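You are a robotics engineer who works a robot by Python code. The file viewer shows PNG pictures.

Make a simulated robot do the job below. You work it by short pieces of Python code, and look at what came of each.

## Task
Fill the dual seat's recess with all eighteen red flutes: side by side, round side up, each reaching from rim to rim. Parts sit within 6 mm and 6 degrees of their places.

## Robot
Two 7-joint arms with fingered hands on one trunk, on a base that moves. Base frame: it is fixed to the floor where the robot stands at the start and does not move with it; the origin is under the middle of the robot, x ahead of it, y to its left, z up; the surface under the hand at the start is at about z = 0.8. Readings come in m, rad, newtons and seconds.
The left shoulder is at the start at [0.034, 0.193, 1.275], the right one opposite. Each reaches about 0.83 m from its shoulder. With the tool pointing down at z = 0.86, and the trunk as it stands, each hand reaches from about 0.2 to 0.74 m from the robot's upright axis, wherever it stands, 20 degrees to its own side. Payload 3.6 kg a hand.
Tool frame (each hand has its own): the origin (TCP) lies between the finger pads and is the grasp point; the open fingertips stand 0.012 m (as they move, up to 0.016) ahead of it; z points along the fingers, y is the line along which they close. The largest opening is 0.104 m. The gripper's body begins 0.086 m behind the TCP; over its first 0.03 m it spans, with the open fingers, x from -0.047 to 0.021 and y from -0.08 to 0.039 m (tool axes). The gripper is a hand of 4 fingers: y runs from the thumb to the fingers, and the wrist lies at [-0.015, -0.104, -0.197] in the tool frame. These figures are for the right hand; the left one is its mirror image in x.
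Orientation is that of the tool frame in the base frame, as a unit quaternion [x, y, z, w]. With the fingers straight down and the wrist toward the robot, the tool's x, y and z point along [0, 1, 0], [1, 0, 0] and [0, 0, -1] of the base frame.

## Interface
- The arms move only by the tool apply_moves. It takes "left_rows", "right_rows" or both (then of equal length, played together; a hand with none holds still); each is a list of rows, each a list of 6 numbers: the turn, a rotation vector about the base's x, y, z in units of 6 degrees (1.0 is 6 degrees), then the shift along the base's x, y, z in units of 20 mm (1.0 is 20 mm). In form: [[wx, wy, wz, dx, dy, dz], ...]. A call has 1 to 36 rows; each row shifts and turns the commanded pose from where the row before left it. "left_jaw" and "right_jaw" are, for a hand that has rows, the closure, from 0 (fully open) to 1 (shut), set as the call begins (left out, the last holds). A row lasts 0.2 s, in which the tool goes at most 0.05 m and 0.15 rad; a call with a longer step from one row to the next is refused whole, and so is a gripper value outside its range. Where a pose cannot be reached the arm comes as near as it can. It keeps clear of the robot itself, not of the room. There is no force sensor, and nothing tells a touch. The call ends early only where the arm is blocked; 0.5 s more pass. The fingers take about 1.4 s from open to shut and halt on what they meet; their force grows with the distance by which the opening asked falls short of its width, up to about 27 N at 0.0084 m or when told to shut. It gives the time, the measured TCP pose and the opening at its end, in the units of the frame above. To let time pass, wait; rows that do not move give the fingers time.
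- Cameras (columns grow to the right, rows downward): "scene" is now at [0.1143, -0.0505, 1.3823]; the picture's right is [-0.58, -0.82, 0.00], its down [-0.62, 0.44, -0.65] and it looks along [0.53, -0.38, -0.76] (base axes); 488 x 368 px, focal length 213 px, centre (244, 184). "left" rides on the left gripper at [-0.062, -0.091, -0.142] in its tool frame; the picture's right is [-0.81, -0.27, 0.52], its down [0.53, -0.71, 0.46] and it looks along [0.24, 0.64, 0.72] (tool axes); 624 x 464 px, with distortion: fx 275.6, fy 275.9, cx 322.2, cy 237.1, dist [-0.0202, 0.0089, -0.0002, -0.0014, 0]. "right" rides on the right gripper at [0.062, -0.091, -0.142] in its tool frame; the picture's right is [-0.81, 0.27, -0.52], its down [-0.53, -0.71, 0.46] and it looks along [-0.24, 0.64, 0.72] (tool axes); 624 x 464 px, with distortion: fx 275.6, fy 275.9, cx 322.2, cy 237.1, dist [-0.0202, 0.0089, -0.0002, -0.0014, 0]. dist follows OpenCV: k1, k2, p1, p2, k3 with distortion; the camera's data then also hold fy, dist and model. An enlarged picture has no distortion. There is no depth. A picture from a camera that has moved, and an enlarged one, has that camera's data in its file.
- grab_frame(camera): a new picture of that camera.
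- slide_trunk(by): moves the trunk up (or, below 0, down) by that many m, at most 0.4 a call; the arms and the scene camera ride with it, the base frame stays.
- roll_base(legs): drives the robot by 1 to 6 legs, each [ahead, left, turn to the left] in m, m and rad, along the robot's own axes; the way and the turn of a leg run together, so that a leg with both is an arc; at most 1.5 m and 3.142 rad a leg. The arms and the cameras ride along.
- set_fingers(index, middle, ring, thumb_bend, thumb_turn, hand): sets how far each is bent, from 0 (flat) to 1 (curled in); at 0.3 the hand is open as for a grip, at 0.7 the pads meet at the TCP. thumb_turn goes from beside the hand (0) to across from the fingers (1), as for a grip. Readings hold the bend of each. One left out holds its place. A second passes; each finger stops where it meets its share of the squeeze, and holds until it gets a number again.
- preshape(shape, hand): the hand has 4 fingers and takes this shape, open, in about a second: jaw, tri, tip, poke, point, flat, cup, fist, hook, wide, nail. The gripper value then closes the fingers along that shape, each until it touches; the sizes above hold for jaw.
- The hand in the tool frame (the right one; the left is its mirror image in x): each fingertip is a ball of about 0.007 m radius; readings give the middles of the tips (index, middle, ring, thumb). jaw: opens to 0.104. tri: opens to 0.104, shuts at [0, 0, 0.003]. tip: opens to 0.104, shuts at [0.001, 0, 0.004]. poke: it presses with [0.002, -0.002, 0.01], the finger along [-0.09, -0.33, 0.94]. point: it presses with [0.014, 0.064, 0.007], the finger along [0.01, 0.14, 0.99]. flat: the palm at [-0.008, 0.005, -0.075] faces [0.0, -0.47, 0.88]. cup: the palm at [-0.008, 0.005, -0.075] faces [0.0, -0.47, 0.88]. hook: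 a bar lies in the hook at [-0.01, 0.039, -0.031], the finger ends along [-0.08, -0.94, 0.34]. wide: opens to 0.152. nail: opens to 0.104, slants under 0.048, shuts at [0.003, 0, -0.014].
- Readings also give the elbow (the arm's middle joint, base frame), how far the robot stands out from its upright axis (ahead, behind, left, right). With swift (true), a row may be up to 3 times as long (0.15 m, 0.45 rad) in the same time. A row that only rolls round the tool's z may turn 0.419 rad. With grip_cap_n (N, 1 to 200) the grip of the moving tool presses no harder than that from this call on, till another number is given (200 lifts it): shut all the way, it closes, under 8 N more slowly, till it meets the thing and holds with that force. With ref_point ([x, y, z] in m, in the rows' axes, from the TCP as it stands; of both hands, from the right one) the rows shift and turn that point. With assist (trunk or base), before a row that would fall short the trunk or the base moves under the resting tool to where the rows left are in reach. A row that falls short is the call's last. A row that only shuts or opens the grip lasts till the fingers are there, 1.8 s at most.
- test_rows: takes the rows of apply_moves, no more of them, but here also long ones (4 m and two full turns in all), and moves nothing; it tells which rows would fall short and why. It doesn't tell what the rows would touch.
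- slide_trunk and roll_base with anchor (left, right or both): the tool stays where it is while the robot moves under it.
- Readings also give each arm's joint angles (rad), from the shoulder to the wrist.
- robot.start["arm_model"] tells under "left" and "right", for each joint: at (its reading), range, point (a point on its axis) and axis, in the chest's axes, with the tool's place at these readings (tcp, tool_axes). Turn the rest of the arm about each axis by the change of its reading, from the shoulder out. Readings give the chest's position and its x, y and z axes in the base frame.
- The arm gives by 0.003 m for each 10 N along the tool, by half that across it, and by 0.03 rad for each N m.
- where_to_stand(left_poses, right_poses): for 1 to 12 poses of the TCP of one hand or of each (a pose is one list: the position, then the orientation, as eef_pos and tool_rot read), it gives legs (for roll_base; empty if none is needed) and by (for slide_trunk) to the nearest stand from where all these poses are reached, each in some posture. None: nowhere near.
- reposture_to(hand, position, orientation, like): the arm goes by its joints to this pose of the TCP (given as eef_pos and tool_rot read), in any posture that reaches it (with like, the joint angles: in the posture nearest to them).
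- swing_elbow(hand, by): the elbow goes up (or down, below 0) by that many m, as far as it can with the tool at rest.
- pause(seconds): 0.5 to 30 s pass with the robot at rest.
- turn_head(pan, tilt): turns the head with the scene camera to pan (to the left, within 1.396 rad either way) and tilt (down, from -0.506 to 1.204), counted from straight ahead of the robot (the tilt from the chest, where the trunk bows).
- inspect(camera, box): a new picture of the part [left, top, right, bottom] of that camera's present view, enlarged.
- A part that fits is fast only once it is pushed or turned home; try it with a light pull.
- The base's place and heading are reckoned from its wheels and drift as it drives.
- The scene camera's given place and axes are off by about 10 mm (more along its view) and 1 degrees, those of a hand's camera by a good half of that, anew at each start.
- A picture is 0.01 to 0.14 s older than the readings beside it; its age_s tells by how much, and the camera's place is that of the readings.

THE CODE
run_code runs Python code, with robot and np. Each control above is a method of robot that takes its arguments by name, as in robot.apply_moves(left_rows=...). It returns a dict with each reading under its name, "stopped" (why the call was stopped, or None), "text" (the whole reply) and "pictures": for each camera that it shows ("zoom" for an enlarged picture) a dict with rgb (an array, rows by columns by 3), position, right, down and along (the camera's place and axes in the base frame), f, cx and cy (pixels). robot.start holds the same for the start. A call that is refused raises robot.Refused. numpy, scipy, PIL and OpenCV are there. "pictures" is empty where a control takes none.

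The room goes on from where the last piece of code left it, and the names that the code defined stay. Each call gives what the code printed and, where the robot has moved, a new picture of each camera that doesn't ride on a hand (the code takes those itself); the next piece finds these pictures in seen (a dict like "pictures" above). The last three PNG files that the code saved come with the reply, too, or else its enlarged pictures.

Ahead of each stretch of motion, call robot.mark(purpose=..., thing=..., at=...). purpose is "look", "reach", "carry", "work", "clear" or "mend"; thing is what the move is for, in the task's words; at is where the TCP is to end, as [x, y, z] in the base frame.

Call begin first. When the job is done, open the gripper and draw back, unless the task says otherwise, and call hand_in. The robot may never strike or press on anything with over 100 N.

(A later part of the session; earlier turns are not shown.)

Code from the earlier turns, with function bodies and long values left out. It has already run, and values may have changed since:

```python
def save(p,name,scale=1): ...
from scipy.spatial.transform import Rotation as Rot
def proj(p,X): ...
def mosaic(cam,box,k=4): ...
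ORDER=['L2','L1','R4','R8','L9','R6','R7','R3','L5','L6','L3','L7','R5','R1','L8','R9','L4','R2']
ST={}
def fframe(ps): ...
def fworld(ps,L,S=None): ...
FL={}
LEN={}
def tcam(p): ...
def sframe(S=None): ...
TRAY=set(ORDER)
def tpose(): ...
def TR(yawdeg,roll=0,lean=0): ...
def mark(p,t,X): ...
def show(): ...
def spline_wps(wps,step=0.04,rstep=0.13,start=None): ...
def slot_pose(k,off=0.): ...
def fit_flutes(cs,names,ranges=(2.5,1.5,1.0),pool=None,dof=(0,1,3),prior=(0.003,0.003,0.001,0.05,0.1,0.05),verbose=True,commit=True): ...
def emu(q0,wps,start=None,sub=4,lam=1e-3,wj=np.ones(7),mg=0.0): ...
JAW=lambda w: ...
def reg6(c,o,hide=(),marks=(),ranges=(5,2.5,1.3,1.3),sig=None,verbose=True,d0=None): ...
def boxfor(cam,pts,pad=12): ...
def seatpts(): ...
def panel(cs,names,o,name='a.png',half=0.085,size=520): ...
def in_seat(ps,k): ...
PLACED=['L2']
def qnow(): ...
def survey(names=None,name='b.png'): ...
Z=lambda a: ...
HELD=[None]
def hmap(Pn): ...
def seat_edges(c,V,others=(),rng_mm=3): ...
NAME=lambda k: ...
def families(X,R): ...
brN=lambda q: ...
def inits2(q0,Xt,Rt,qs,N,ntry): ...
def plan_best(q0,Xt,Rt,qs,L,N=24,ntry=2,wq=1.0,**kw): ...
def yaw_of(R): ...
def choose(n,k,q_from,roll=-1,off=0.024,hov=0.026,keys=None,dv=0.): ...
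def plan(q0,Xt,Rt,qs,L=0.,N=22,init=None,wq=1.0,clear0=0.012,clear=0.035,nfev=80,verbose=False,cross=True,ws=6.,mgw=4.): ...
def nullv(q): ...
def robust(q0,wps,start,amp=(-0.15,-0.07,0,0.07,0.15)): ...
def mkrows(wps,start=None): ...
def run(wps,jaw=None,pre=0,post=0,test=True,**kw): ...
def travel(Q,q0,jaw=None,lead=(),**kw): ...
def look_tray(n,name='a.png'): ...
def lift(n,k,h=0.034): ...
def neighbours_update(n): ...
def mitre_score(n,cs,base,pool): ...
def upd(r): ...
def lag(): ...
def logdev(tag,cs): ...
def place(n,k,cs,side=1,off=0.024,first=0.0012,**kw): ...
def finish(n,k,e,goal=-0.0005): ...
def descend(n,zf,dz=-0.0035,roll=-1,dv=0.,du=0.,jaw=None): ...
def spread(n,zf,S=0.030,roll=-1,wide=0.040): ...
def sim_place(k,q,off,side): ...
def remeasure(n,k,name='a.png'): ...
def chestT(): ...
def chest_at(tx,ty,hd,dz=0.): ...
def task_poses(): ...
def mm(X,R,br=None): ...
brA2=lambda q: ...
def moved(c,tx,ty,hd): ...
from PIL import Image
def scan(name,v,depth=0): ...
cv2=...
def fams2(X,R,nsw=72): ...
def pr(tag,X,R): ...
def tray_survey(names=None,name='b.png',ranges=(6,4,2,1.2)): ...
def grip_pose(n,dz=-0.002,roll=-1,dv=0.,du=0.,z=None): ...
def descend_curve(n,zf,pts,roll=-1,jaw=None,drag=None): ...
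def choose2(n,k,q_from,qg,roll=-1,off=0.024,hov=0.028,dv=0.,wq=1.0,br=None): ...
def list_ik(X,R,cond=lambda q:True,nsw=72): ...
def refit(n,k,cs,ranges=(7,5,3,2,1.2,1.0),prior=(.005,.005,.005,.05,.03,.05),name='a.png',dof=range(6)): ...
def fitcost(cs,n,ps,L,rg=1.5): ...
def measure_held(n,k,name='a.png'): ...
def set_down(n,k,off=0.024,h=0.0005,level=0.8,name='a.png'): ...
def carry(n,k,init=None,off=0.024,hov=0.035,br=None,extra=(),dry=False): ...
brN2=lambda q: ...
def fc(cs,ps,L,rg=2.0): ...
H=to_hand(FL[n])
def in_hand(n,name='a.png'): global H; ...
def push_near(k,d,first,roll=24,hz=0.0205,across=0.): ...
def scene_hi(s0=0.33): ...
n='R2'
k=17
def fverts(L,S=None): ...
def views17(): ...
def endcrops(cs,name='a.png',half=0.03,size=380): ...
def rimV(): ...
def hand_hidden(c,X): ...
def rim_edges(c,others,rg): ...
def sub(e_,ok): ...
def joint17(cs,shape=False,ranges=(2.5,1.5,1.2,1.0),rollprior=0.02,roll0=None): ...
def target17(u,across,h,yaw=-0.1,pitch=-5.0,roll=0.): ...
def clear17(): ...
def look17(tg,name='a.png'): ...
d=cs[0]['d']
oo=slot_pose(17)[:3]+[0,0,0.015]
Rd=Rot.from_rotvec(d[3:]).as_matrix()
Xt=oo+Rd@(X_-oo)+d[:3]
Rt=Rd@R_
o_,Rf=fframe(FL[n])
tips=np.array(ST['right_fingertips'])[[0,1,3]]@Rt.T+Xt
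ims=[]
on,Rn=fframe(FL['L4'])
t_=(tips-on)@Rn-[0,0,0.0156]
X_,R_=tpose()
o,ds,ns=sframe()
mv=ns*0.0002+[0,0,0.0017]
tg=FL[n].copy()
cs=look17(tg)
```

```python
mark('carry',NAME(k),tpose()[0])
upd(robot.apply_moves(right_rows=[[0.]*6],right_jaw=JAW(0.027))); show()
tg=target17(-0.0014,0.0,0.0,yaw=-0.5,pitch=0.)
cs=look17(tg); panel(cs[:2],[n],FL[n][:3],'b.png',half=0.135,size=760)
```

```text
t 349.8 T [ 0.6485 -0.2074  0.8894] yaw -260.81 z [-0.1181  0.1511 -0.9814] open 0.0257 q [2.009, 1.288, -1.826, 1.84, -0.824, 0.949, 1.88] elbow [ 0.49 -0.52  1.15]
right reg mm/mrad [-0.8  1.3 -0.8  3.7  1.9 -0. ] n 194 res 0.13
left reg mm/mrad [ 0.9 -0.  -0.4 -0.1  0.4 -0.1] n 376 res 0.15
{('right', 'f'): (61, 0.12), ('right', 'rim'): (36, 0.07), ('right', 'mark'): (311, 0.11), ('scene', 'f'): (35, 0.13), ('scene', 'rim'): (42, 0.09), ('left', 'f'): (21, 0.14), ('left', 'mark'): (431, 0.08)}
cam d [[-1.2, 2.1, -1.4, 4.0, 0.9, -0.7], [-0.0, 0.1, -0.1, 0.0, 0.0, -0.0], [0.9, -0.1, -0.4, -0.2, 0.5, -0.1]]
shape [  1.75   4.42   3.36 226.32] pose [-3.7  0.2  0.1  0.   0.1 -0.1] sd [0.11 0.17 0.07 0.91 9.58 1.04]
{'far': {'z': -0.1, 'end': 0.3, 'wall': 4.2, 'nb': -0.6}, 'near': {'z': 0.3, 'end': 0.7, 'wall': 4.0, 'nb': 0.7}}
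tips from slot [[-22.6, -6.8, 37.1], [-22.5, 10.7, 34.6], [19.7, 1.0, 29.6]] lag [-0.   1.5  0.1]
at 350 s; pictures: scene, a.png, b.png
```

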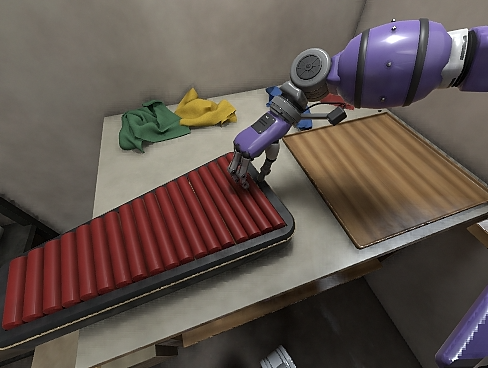

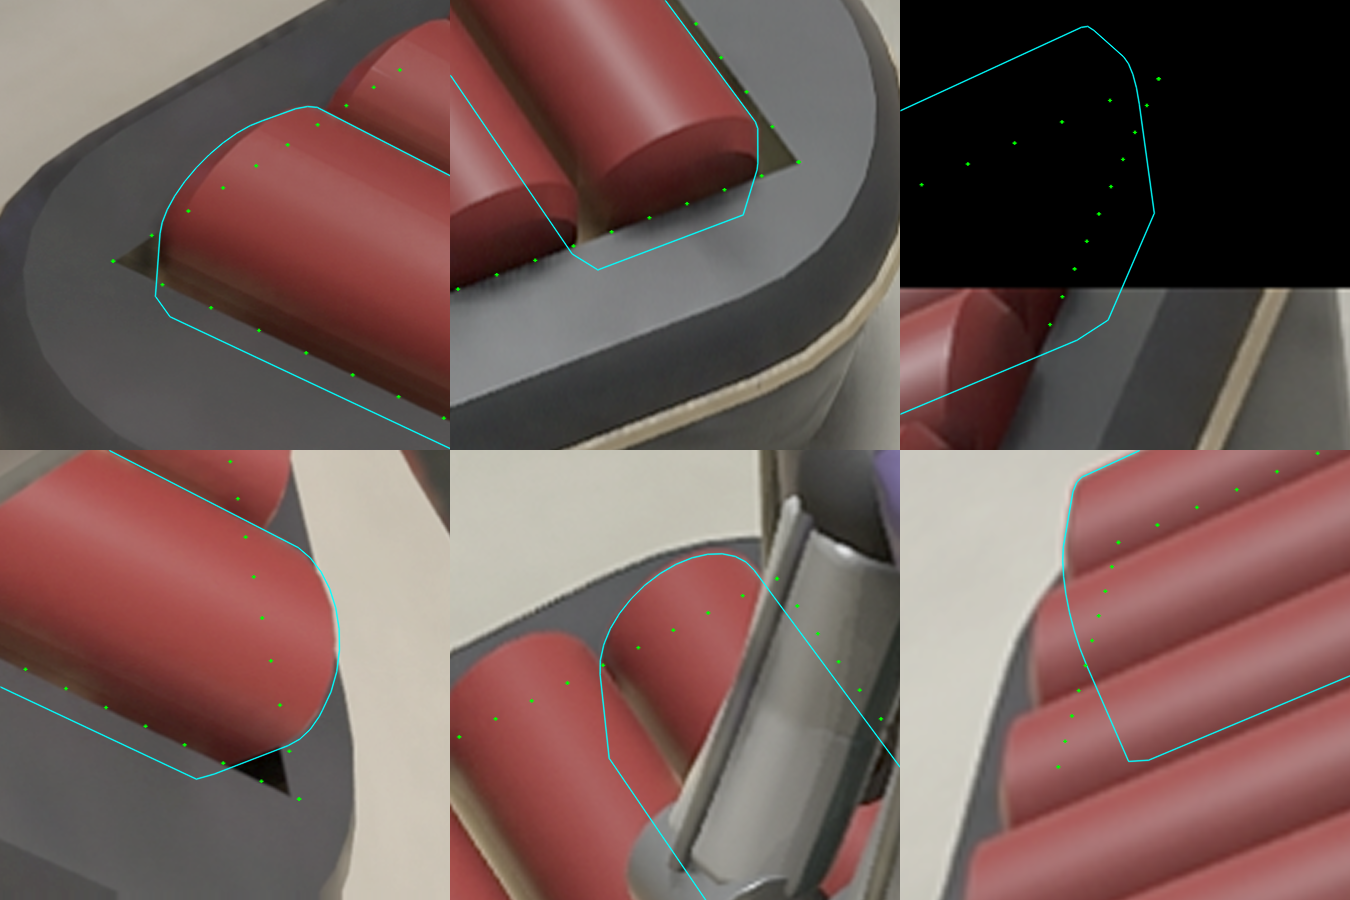

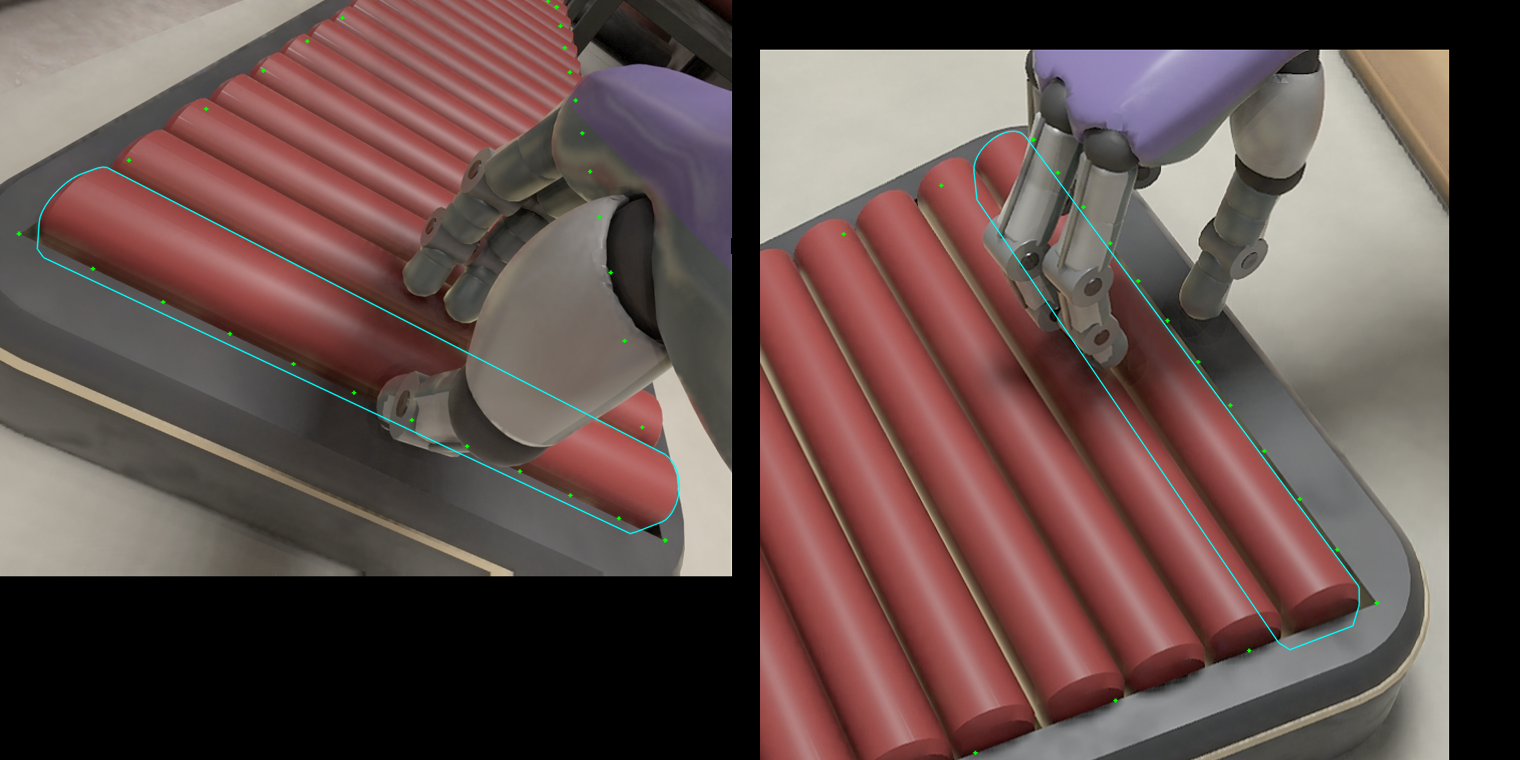

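```python
PLACED.append(n); HELD[0]=None
X_,R_=tpose(); o,ds,ns=sframe(); Xe=np.array([0.615,-0.315,0.99]); Re=TR(88,-9)
mark('clear',NAME(k),Xe)
w=spline_wps([(X_+[0,0,0.028]+ds*0.004,R_)],step=0.018); run(w)
w=spline_wps([(X_+[0,0,0.06]+ds*0.03,R_),(Xe,Re)],step=0.03); print(len(w),emu(qnow(),w,start=tpose())[1].max())
run(w,jaw=0.0,post=1)
c=survey(name='b.png')
```

```text
t 350.6 T [ 0.6505 -0.21    0.9173] yaw -260.81 z [-0.1176  0.1492 -0.9818] open 0.0253 q [2.058, 1.311, -1.791, 1.854, -0.826, 1.014, 1.934] elbow [ 0.49 -0.52  1.15]
6 9.799171313846675e-05
t 352.4 T [ 0.6156 -0.315   0.9901] yaw 87.78 z [ 0.0069  0.1571 -0.9876] open 0.1009 q [2.175, 1.752, -1.637, 2.039, -0.869, 1.192, 2.033] elbow [ 0.36 -0.57  1.16]
seat check [0. 0. 0. 0. 0. 0.] {0: [-0.3, 0.3, 0.4], 1: [-0.3, 0.5, 0.0], 2: [-0.4, 1.1, 0.6], 3: [-0.6, 0.5, 0.2], 4: [-1.0, 1.0, 0.1], 5: [-1.6, 1.1, -0.0], 6: [-1.5, -0.2, 0.6], 7: [-1.0, 1.4, -0.3], 8: [-0.6, 0.4, 0.4], 9: [-1.0, -0.2, 0.6], 10: [-1.6, 0.9, 0.4], 11: [-2.3, 0.9, 0.0], 12: [-3.1, 0.4, 0.2], 13: [-3.1, 1.1, -0.2], 14: [-2.7, 0.3, 0.4], 15: [-3.3, -0.0, 0.4], 16: [-3.1, 0.9, -0.1], 17: [-3.4, 0.9, -0.0]}
at 352 s; pictures: scene, b.png
```

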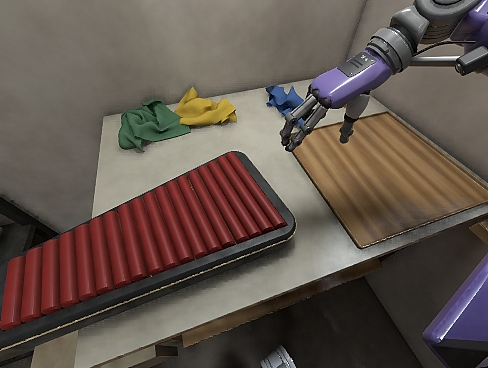

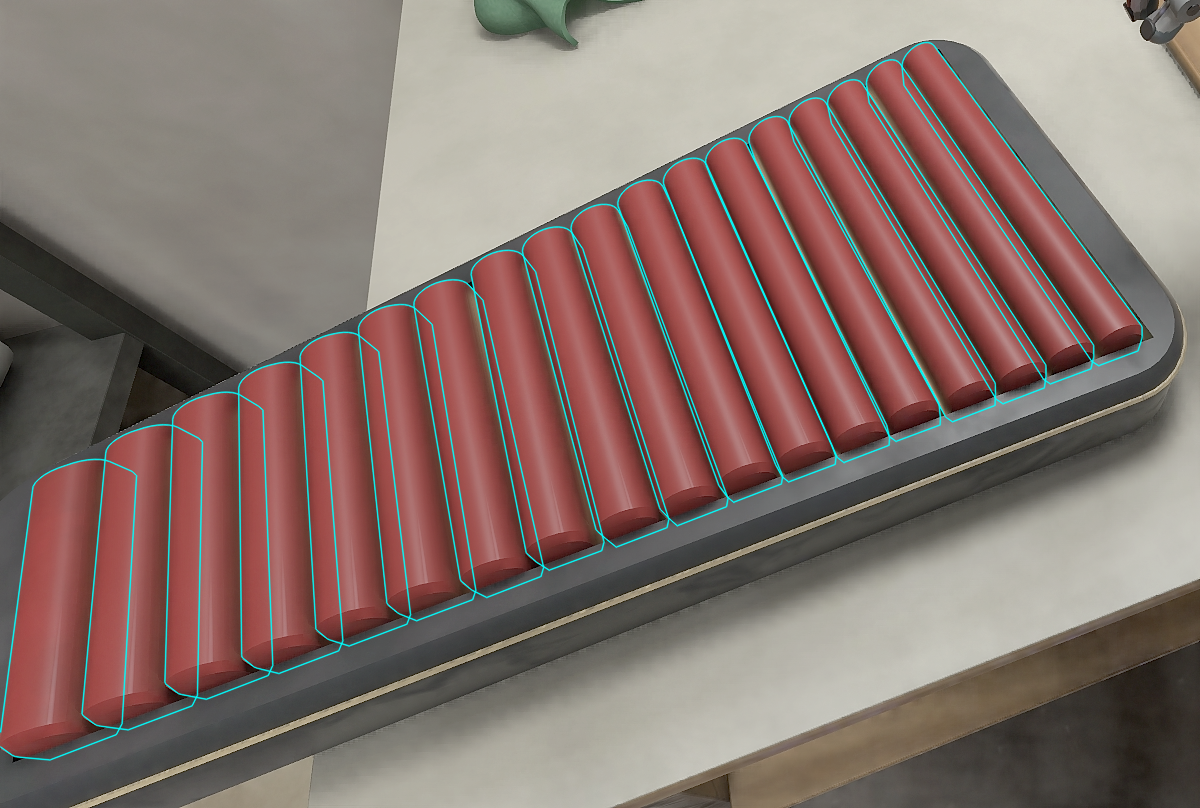

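```python
o_=np.array([0.6,0.0,0.87]); allp=np.r_[seatpts(),fworld(FL['R2'],LEN['R2']),fworld(FL['L2'],LEN['L2'])]
ps_=mosaic('scene',boxfor('scene',allp,pad=16),4); cS=tcam(ps_); save(ps_,'a.png',1)
pr_=mosaic('right',boxfor('right',allp),3); cR=reg6(tcam(pr_),o_,marks=PLACED); save(pr_,'b.png',1)
pl_=mosaic('left',boxfor('left',allp),4); cL=reg6(tcam(pl_),o_,marks=PLACED,d0=[0.001,0.0001,0,0,0.0004,0.0001]); save(pl_,'c.png',1)
out=fit_flutes([cS,cR,cL],PLACED,pool=PLACED,dof=range(6),ranges=(3,2,1.2),prior=(.003,.003,.003,.05,.03,.05),verbose=False,commit=False)
for m in ORDER: print(ORDER.index(m),in_seat(out[m],ORDER.index(m)))
print(len(PLACED),TRAY,ST['right_opening'],ST['left_opening'])
```

```text
right reg mm/mrad [ 0.3  2.3 -0.4  1.3  0.2  0.5] n 671 res 0.12
left reg mm/mrad [ 1.7 -0.3 -0.6 -0.4  0.3  0.3] n 815 res 0.14
0 [-0.1  0.2  0.   0.4  0.4  0.1]
1 [-0.1  0.5 -0.   0.   0.8  0. ]
2 [-0.2  1.  -0.1  0.6  0.7  0. ]
3 [-0.6  0.5 -0.   0.2 -0.1 -0. ]
4 [-0.7  1.   0.   0.1  1.1  0. ]
5 [-1.5  1.2  0.   0.   0.4 -0. ]
6 [-1.4 -0.1 -0.   0.6  0.2  0. ]
7 [-1.   1.3  0.  -0.3 -0.1  0. ]
8 [-0.2  0.3  0.   0.5  1.1 -0. ]
9 [-1.3 -0.1 -0.   0.5 -0.9  0. ]
10 [-1.7  0.9  0.   0.4 -0.2  0. ]
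11 [-2.4  0.3 -0.   0.1 -0.6 -0. ]
12 [-3.2  0.4  0.   0.3 -0.1  0. ]
13 [-2.8  1.1  0.  -0.2  0.8  0. ]
14 [-2.7  0.4  0.   0.4  0.1  0. ]
15 [-3.3  0.1 -0.   0.3 -0.2  0. ]
16 [-3.   1.  -0.  -0.2  0.4  0. ]
17 [-3.2  0.7  0.   0.   1.2 -0.1]
18 set() 0.1009 0.1036
at 352 s; pictures: a.png, b.png, c.png
```

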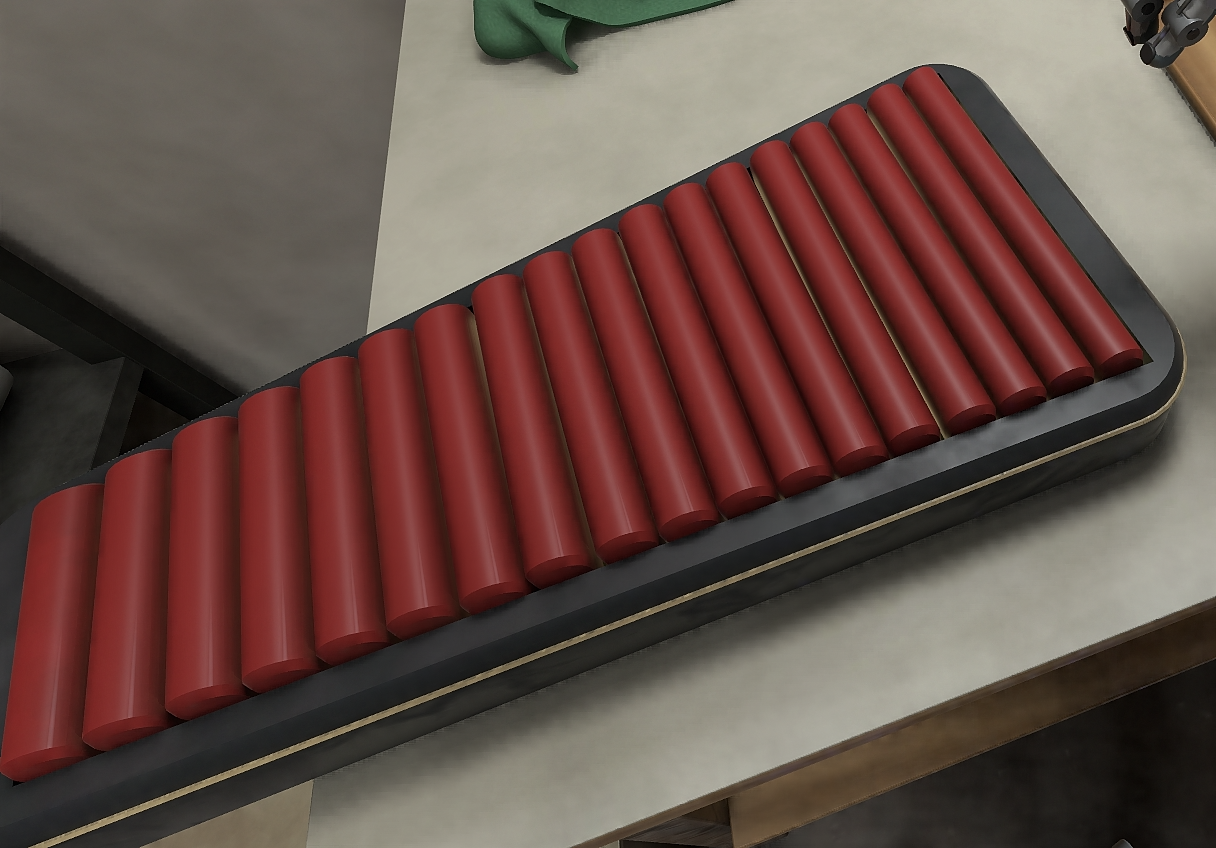

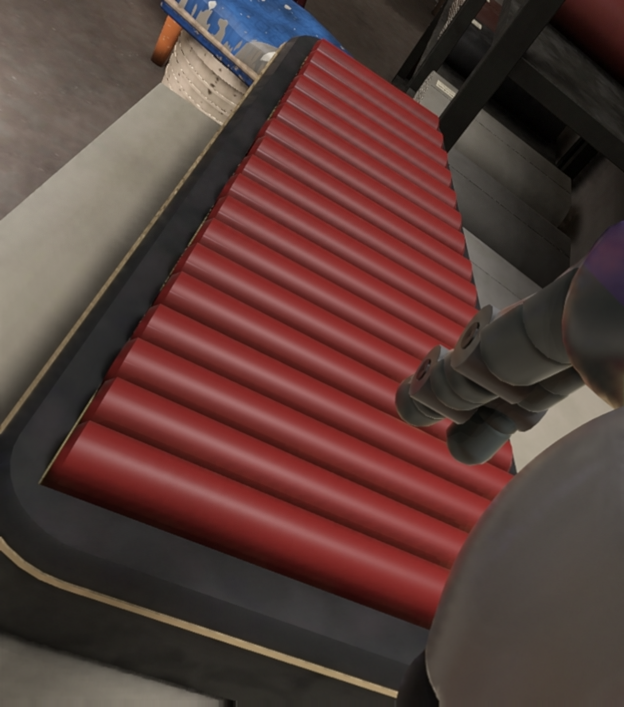

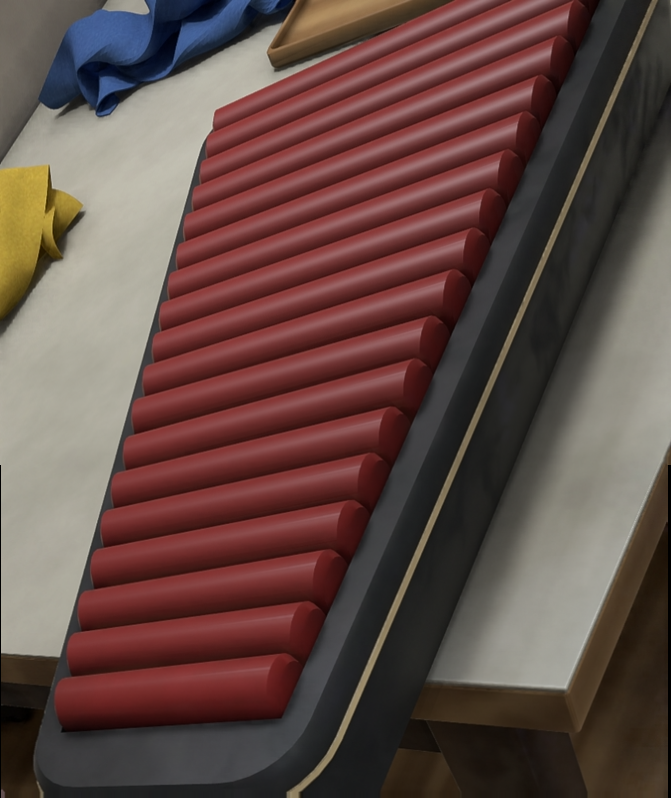

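Request:
hand_in()

```text
Handed in.
```

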